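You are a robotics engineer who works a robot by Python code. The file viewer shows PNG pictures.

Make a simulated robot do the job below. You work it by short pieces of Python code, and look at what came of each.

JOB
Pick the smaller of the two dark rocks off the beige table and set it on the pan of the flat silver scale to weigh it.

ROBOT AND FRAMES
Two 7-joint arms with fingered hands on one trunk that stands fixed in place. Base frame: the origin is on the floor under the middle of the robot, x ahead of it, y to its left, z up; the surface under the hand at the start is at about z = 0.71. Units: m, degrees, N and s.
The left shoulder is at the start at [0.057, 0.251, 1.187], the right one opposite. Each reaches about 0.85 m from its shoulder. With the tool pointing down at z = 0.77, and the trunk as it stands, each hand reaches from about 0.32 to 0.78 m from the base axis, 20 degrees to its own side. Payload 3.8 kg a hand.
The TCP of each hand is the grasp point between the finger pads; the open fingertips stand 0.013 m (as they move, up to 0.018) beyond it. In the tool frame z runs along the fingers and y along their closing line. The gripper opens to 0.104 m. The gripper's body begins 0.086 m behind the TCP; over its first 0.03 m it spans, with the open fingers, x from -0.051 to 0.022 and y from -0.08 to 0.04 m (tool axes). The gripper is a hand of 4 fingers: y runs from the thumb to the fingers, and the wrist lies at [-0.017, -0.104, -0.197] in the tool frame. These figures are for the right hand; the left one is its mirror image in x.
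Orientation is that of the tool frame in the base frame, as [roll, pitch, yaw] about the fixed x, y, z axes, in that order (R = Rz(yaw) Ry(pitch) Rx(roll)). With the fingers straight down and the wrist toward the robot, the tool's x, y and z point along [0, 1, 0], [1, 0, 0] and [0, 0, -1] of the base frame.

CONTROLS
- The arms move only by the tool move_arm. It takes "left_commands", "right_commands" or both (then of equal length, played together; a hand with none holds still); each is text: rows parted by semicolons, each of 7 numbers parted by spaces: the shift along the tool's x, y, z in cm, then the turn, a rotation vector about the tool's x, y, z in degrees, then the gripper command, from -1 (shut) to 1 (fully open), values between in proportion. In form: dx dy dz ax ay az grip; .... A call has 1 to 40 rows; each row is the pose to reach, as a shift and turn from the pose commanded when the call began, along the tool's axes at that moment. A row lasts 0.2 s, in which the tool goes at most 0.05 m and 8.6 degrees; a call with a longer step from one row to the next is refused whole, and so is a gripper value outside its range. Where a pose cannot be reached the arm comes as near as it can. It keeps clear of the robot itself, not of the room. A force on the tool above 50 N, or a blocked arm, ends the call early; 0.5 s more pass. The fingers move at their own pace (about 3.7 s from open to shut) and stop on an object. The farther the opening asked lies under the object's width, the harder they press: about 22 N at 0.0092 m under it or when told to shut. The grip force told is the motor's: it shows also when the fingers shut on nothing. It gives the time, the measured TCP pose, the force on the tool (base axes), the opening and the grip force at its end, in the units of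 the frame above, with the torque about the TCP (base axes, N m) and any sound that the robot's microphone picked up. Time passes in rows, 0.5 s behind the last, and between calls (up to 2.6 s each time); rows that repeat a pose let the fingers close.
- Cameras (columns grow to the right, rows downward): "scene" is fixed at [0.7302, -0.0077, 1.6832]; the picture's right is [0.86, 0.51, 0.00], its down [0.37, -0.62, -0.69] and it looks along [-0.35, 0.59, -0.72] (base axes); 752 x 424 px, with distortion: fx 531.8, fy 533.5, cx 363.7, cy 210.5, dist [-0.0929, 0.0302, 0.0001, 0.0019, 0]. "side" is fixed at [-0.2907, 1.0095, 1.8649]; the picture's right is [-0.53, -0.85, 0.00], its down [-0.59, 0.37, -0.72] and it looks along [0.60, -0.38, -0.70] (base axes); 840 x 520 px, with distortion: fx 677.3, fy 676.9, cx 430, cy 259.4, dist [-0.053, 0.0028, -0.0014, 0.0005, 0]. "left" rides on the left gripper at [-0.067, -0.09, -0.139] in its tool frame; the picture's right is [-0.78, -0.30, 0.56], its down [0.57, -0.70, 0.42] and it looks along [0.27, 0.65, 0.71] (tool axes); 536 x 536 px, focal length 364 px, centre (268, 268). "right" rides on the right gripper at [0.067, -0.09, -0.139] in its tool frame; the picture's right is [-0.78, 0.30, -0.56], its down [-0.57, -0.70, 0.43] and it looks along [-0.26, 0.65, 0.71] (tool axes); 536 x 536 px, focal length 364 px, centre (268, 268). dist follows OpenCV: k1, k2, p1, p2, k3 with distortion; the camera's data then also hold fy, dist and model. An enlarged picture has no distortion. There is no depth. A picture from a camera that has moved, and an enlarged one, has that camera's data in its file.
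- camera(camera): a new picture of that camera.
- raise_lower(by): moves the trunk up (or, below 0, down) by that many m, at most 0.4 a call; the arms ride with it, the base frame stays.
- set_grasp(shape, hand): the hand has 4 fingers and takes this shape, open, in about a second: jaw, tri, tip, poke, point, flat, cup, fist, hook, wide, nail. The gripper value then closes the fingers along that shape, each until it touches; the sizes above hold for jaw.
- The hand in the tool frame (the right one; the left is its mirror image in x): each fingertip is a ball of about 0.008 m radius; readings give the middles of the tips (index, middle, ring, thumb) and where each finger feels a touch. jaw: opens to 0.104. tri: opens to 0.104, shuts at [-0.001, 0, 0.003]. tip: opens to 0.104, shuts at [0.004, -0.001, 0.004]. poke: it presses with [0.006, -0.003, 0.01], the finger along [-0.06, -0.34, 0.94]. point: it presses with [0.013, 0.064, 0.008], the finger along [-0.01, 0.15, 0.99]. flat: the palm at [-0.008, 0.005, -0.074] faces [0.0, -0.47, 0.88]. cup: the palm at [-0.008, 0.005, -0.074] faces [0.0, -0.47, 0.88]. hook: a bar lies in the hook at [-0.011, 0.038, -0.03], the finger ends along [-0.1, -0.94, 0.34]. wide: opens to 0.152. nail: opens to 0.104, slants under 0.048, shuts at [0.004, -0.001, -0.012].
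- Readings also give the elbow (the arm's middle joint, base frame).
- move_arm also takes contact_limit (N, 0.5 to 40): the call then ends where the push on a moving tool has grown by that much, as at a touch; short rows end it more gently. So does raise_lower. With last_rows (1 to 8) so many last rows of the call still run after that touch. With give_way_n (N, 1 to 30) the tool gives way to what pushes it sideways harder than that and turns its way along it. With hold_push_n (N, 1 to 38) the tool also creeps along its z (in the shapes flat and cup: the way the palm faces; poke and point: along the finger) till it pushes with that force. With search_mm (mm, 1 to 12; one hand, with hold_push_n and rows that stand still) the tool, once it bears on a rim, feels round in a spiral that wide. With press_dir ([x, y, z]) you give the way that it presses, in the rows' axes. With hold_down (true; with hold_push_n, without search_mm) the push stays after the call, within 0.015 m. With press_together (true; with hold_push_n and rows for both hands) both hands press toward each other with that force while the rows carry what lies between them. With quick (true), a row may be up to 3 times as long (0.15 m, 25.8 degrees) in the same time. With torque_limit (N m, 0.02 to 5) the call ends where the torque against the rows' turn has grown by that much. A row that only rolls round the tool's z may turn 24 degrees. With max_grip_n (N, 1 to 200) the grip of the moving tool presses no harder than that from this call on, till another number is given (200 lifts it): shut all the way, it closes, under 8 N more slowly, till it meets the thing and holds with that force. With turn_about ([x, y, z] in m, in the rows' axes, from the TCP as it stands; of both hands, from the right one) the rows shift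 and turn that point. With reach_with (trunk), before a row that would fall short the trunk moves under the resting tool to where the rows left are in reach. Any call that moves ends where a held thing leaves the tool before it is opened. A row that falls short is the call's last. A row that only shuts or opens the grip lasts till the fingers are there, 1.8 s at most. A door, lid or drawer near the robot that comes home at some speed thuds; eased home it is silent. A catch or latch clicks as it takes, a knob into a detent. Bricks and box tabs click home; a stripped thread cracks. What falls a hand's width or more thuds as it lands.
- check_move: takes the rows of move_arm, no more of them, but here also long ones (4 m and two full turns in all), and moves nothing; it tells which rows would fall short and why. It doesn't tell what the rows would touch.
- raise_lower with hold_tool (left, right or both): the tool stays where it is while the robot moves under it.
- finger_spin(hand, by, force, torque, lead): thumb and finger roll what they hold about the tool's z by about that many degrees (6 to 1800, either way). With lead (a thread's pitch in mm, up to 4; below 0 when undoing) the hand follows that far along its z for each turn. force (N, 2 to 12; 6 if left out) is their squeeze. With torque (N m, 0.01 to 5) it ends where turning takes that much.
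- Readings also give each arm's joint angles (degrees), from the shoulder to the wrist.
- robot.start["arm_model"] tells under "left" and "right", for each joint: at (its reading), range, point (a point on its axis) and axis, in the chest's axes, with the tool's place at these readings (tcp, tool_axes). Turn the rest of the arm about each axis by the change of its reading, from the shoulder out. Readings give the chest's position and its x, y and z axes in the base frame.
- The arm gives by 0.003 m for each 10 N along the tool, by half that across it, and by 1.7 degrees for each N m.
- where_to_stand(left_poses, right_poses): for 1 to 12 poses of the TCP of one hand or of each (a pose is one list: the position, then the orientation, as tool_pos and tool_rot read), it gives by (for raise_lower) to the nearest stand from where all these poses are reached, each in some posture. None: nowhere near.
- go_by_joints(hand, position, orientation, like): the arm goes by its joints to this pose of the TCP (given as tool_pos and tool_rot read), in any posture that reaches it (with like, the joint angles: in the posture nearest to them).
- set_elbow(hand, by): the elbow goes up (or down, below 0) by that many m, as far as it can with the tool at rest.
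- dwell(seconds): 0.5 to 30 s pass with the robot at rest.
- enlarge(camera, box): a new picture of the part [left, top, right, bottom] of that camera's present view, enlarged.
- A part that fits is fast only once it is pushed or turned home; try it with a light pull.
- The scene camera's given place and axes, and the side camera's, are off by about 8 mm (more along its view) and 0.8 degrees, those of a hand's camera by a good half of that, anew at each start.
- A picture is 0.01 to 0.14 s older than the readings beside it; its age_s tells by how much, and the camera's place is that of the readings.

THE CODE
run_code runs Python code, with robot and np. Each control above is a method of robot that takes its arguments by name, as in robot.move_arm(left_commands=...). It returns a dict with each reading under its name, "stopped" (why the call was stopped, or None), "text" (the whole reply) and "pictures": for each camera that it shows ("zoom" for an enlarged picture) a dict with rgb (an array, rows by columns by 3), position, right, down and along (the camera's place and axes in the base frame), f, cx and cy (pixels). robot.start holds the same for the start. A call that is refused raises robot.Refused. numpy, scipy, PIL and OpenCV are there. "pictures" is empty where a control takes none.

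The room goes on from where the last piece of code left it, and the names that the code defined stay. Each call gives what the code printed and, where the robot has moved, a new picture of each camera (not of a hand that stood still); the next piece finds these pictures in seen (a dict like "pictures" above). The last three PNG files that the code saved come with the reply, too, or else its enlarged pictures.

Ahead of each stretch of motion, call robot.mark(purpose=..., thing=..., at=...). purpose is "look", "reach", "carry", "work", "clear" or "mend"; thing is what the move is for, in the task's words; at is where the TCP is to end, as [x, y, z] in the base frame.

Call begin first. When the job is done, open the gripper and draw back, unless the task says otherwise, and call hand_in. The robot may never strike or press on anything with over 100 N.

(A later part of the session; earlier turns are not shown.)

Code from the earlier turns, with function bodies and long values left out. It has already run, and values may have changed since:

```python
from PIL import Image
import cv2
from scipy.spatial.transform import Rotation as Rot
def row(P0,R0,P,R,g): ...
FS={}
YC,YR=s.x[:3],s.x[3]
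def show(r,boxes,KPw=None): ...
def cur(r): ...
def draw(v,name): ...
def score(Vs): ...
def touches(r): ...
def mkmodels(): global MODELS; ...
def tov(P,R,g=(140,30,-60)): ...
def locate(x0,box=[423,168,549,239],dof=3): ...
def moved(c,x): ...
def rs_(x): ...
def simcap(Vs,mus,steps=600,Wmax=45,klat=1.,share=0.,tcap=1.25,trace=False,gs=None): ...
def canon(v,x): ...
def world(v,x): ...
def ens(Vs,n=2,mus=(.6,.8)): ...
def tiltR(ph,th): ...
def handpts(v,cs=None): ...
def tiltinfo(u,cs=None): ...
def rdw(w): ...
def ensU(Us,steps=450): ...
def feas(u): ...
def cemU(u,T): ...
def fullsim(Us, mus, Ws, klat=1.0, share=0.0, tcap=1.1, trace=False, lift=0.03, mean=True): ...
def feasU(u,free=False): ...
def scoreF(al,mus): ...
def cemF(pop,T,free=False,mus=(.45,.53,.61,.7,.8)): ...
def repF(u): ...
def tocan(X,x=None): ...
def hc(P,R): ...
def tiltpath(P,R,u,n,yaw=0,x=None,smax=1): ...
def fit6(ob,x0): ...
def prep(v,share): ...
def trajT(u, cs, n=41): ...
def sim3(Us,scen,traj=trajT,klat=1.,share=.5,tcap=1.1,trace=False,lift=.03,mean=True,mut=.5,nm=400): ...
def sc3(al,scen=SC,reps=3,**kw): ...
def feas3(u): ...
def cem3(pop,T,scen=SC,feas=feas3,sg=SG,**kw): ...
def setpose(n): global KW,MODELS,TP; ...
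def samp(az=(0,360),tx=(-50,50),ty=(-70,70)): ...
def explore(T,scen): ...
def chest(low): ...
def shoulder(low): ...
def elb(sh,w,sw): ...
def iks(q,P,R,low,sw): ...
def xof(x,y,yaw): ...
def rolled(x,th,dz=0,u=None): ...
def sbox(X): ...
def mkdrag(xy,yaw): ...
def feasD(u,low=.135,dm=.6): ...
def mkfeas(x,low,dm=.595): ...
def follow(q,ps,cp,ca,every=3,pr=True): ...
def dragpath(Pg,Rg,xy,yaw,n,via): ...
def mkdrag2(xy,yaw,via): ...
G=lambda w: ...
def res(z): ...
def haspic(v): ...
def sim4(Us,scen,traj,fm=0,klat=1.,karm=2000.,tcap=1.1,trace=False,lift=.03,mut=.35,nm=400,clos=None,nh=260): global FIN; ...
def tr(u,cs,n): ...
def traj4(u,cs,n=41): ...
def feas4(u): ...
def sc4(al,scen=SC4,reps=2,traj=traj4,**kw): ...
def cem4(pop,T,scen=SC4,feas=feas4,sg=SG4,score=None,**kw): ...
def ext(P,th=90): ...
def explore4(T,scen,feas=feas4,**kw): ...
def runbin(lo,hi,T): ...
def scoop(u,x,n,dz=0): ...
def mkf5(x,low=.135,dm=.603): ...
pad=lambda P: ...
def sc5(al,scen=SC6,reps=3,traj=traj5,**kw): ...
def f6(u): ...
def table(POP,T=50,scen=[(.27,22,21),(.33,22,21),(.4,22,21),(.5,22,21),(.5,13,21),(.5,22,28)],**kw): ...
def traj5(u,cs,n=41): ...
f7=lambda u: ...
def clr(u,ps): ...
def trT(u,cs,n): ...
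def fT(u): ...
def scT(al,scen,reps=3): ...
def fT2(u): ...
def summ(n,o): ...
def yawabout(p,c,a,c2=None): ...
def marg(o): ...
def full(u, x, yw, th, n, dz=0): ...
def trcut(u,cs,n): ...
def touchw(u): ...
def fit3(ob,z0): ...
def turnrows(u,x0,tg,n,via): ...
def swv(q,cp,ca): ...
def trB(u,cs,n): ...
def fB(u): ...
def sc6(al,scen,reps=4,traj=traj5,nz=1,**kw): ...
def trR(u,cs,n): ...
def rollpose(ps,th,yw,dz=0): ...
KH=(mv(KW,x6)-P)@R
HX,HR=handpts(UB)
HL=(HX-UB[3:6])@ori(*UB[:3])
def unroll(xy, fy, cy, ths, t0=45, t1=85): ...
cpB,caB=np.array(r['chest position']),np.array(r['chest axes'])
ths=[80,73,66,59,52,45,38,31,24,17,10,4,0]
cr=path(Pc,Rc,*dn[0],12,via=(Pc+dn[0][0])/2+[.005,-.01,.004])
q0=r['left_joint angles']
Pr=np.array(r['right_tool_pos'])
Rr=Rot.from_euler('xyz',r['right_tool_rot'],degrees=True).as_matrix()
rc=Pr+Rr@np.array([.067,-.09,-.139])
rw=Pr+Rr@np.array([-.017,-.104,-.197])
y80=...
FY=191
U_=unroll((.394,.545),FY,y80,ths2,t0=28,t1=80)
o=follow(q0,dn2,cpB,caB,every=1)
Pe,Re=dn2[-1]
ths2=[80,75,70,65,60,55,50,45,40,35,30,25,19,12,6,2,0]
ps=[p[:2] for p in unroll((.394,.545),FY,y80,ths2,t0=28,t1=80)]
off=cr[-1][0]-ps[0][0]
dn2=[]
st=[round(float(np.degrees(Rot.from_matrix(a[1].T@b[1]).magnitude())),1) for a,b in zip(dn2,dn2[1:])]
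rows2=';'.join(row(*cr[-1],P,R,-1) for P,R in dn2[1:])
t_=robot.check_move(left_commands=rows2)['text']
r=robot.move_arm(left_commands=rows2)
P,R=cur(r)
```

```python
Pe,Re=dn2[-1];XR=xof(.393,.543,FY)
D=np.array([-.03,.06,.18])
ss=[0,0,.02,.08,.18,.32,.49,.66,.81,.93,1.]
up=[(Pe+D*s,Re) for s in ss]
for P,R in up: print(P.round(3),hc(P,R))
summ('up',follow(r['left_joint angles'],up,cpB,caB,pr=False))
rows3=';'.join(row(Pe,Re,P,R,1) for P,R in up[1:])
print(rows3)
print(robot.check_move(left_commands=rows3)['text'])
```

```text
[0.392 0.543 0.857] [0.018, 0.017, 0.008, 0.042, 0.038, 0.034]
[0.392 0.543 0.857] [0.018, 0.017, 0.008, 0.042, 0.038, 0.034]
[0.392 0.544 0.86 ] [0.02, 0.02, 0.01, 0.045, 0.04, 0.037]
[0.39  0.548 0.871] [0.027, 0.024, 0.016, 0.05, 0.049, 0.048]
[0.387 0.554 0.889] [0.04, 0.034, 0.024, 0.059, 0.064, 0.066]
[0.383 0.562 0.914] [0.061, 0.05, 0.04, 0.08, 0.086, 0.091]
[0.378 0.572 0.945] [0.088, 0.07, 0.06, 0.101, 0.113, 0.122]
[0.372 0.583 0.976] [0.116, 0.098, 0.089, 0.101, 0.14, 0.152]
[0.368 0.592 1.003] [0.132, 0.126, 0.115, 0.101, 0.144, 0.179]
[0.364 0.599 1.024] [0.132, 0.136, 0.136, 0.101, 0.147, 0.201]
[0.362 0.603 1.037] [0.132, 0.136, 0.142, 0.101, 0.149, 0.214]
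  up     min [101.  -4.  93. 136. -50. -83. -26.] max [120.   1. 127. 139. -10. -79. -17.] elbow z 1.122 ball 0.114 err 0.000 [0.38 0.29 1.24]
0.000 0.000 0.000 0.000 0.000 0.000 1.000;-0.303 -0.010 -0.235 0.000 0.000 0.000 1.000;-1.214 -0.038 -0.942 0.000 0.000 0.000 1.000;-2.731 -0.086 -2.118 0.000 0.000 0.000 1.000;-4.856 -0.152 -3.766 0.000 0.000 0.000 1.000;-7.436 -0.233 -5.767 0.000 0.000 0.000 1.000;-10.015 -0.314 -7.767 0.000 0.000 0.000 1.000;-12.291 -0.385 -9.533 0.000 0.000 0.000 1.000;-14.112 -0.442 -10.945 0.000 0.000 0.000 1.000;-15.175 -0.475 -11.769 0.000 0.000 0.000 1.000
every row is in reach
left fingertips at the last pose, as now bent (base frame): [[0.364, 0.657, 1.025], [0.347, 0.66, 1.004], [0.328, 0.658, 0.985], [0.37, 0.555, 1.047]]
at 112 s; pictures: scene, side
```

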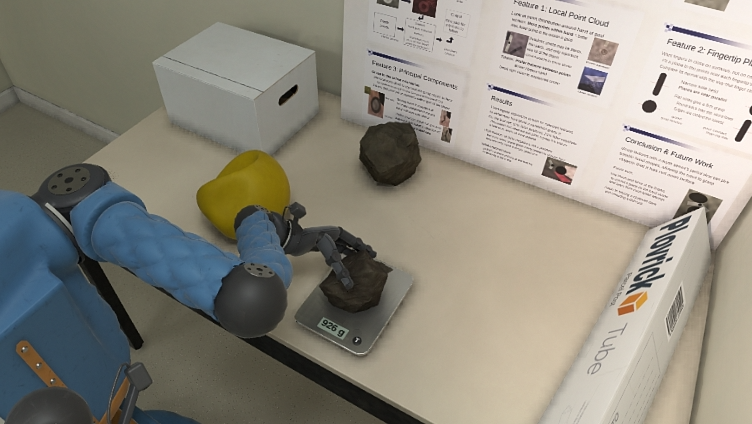

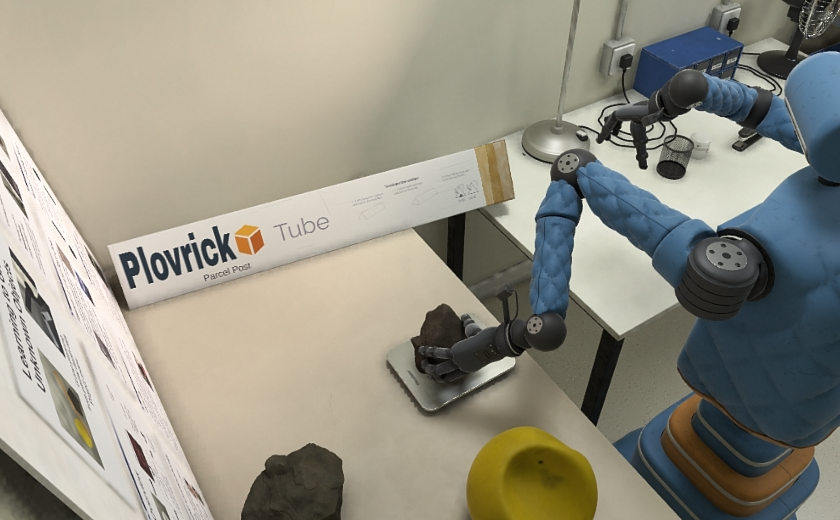

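```python
robot.mark(purpose='clear',thing='the smaller dark rock',at=[float(x) for x in up[-1][0].round(4)])
r=robot.move_arm(left_commands=rows3)
print(r['stopped']);print(r['text'])
o_=show(r,{'scene':[240,170,460,365],'side':[330,250,600,480]},np.zeros((0,3)))
a=robot.start['pictures']['scene']['rgb'];b=robot.camera(camera='scene')['pictures']['scene']['rgb']
a2=robot.start['pictures']['side']['rgb'];b2=robot.camera(camera='side')['pictures']['side']['rgb']
top=np.hstack([a,b]);bot=cv2.resize(np.hstack([a2,b2]),(top.shape[1],int(520*top.shape[1]/1680)))
Image.fromarray(np.vstack([top,bot]).astype(np.uint8)).save('cmp.png')
```

```text
None
clock: 117.9
left_tool_pos: [0.3634, 0.6023, 1.0339]
left_tool_rot: [-144.2, 52.4, -141.1]
left_wrist_force: [-0.8, 0.5, -0.9]
left_moment: [0.01, 0.0, 0.0]
left_width: 0.1513
left_finger_force: 0.1
left_shape: wide
left_fingertips: [[-0.0149, 0.0815, -0.0135], [0.0098, 0.0845, -0.0126], [0.0368, 0.0832, -0.0173], [0.0003, -0.0835, -0.014]]
left_joint angles: [124.2, 0.9, 95.0, 136.4, -50.9, -79.1, -20.2]
left_elbow: [0.3637, 0.284, 1.2594]
right_tool_pos: [0.4967, 0.02, 1.0303]
right_tool_rot: [-179.9, 0.1, 89.9]
right_wrist_force: [-0.7, -0.3, -1.1]
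right_moment: [0.03, -0.02, 0.0]
right_width: 0.1037
right_finger_force: 0.0
right_shape: jaw
right_fingertips: [[0.0117, 0.0593, 0.0032], [-0.0117, 0.0603, 0.0037], [-0.0356, 0.0604, 0.0003], [0.0, -0.0598, 0.0015]]
right_joint angles: [90.9, 7.2, -63.4, 107.2, 48.5, -115.9, 79.2]
right_elbow: [0.3989, -0.2611, 1.0956]
left joints allow a turn about the tool's z of: [60.0, -200.0]
trunk travel left (down, up): [-0.278, 0.478]
chest position: [0.0598, 0.0008, 1.1254]
chest axes: [[0.9884, -0.0002, -0.1517], [0.0, 1.0, -0.0011], [0.1517, 0.0011, 0.9884]]
at 118 s; pictures: scene, left, side, v_scene.png, v_side.png, cmp.png
```

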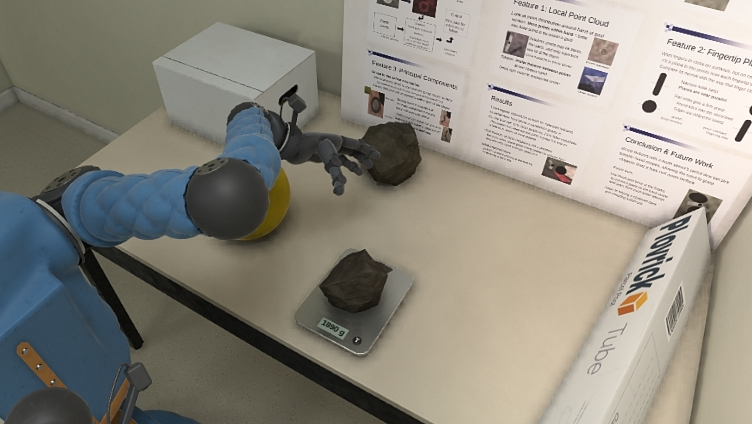

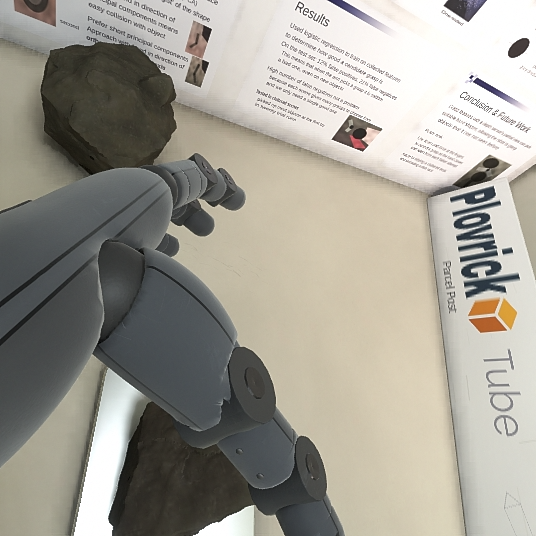

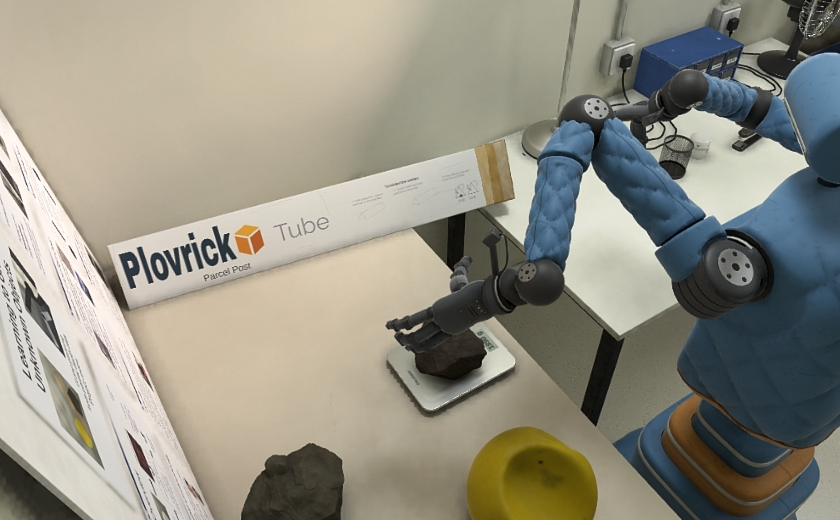

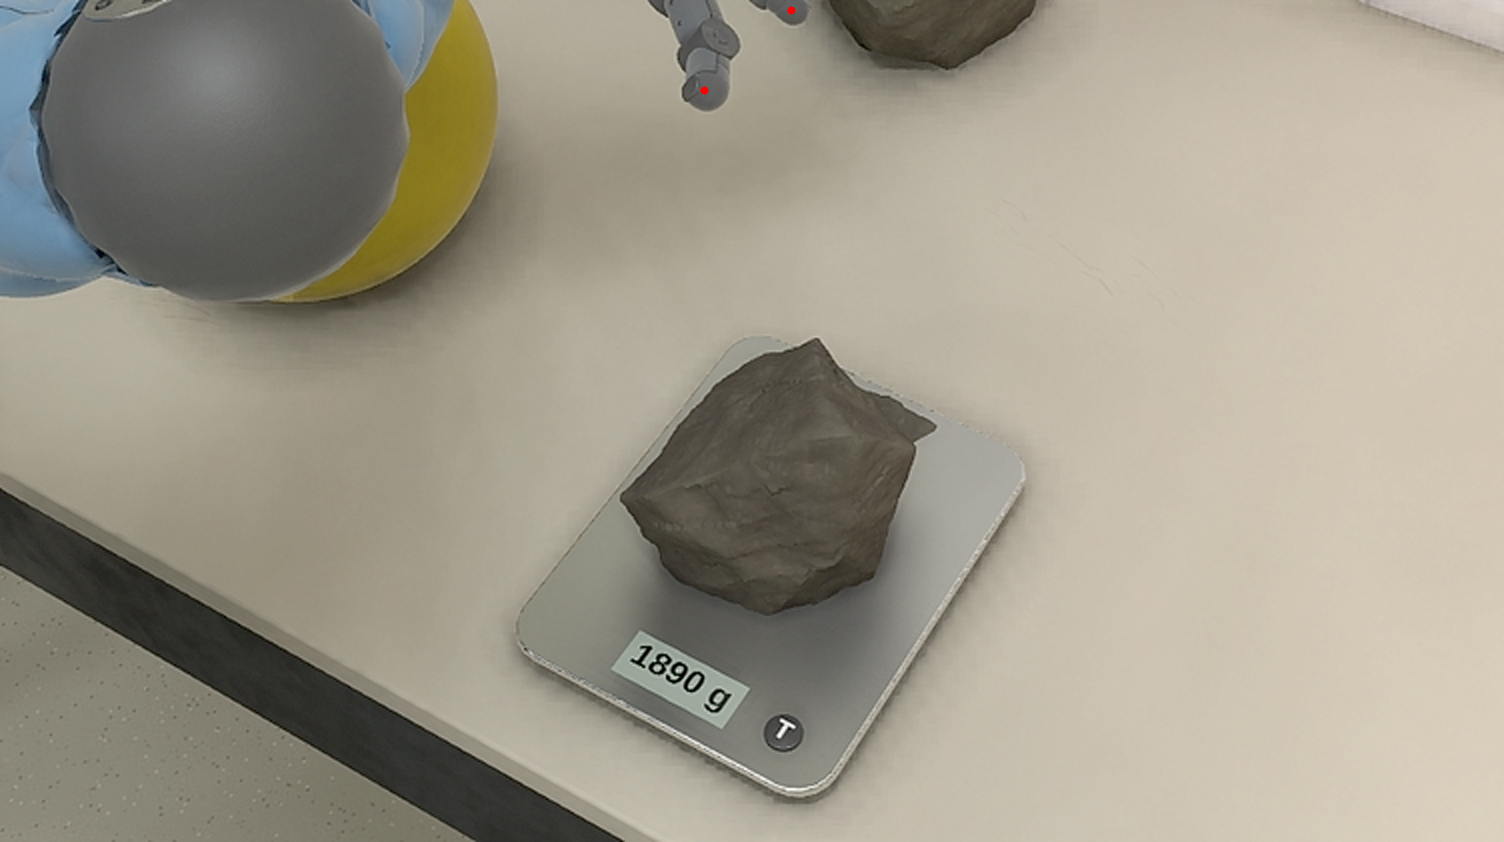

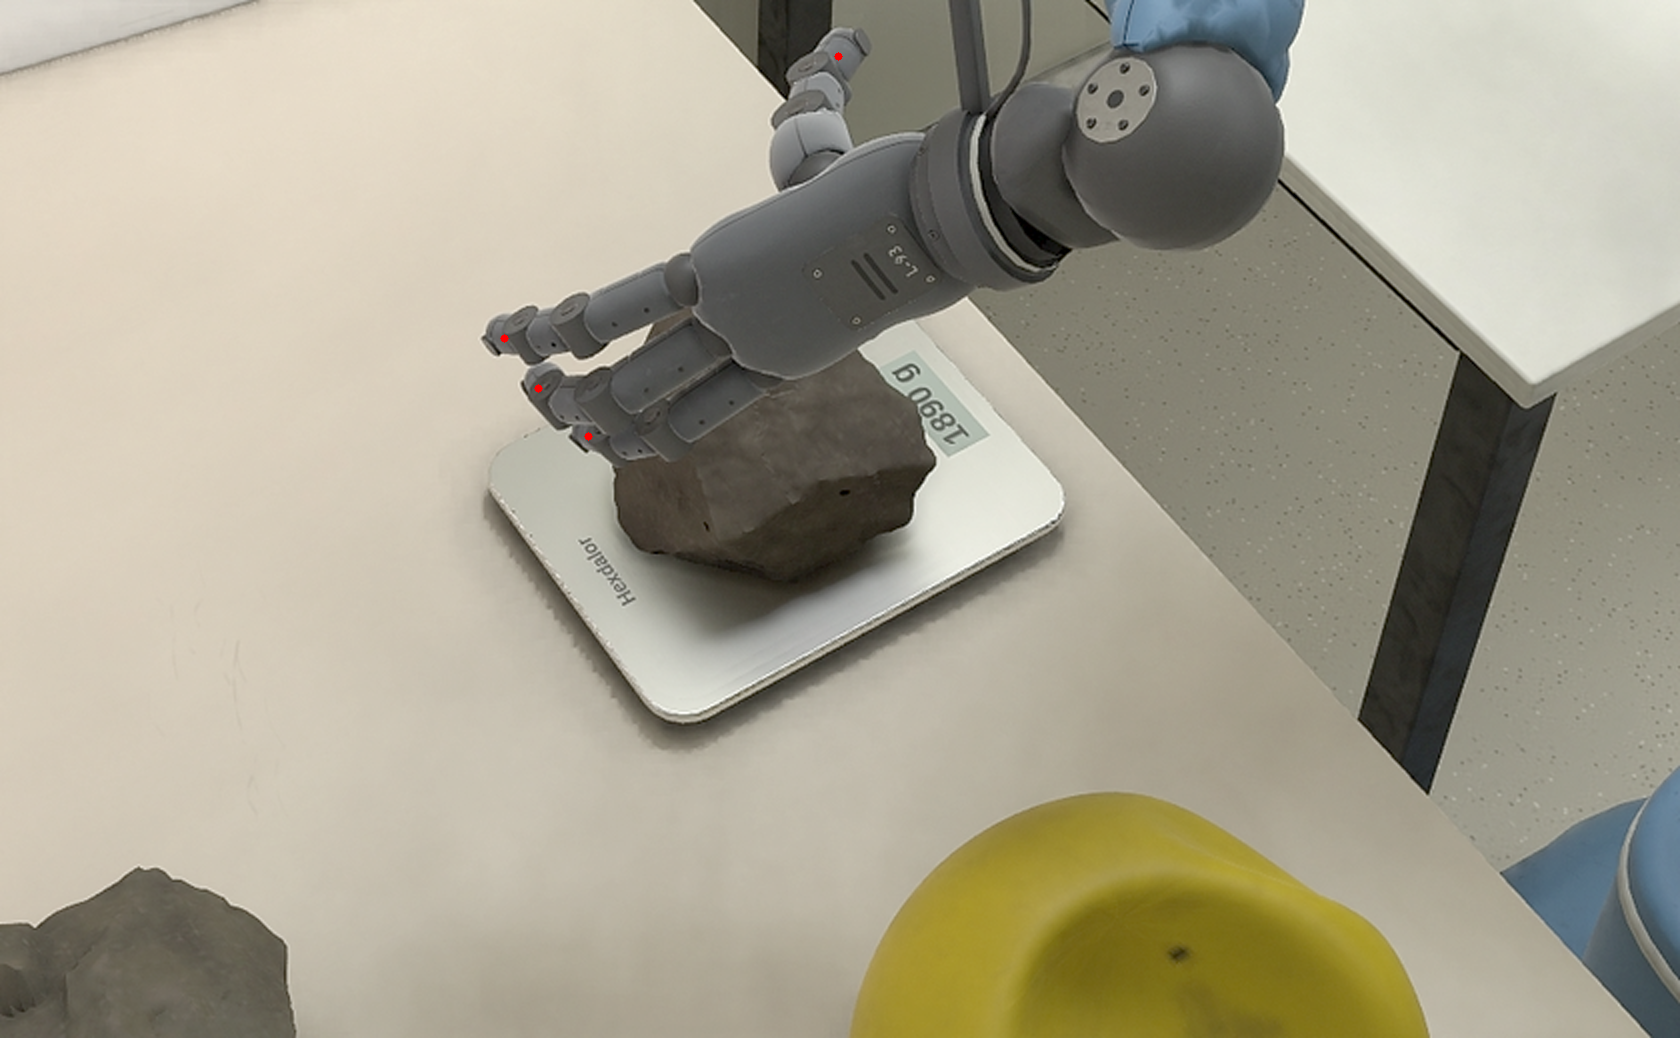

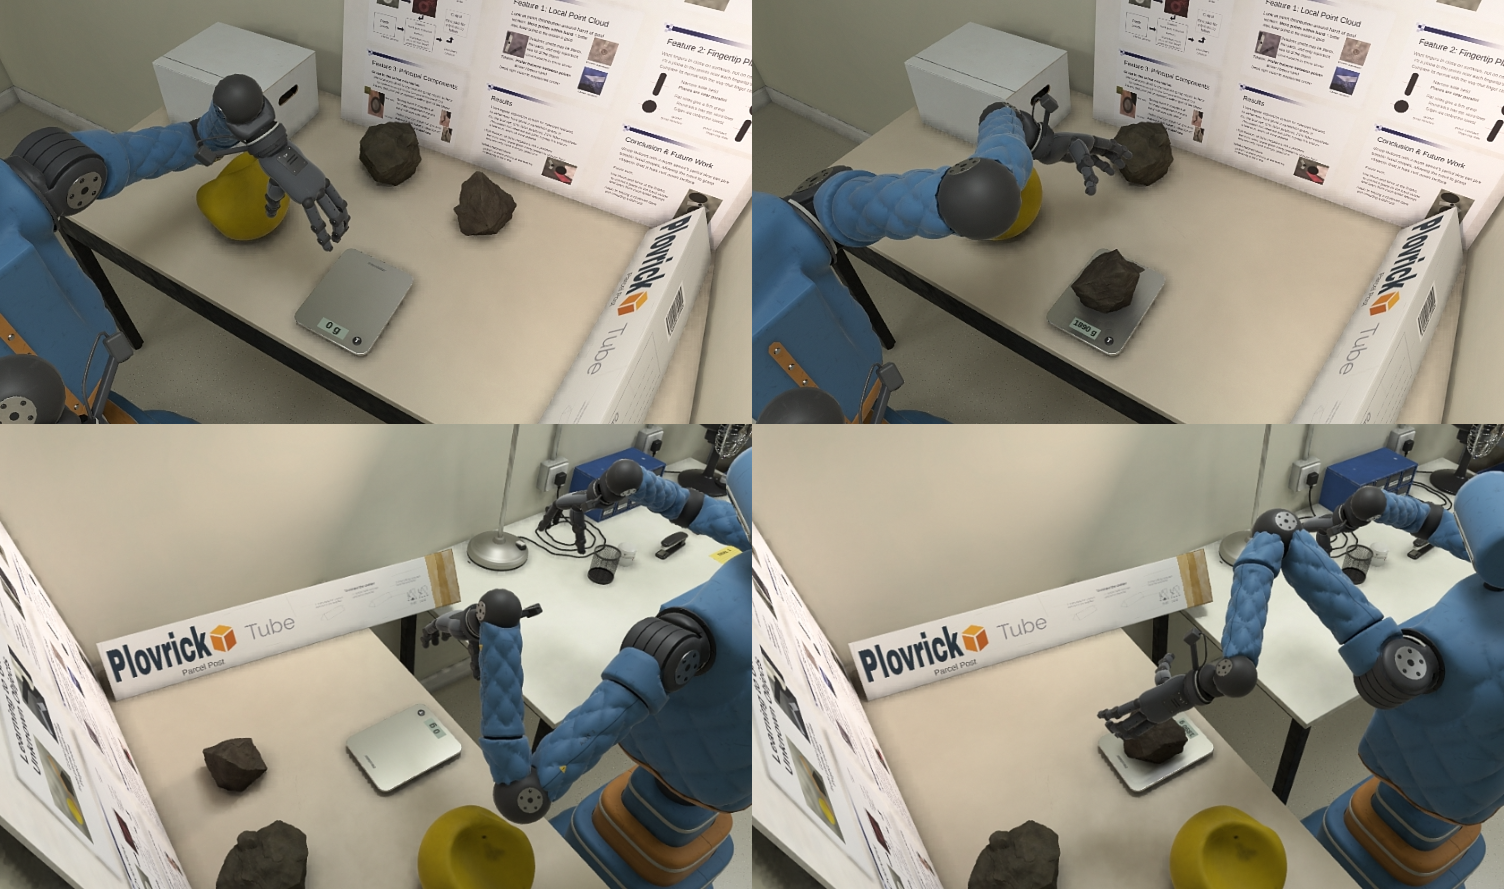

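Request:
hand_in()

```text
Handed in.
```

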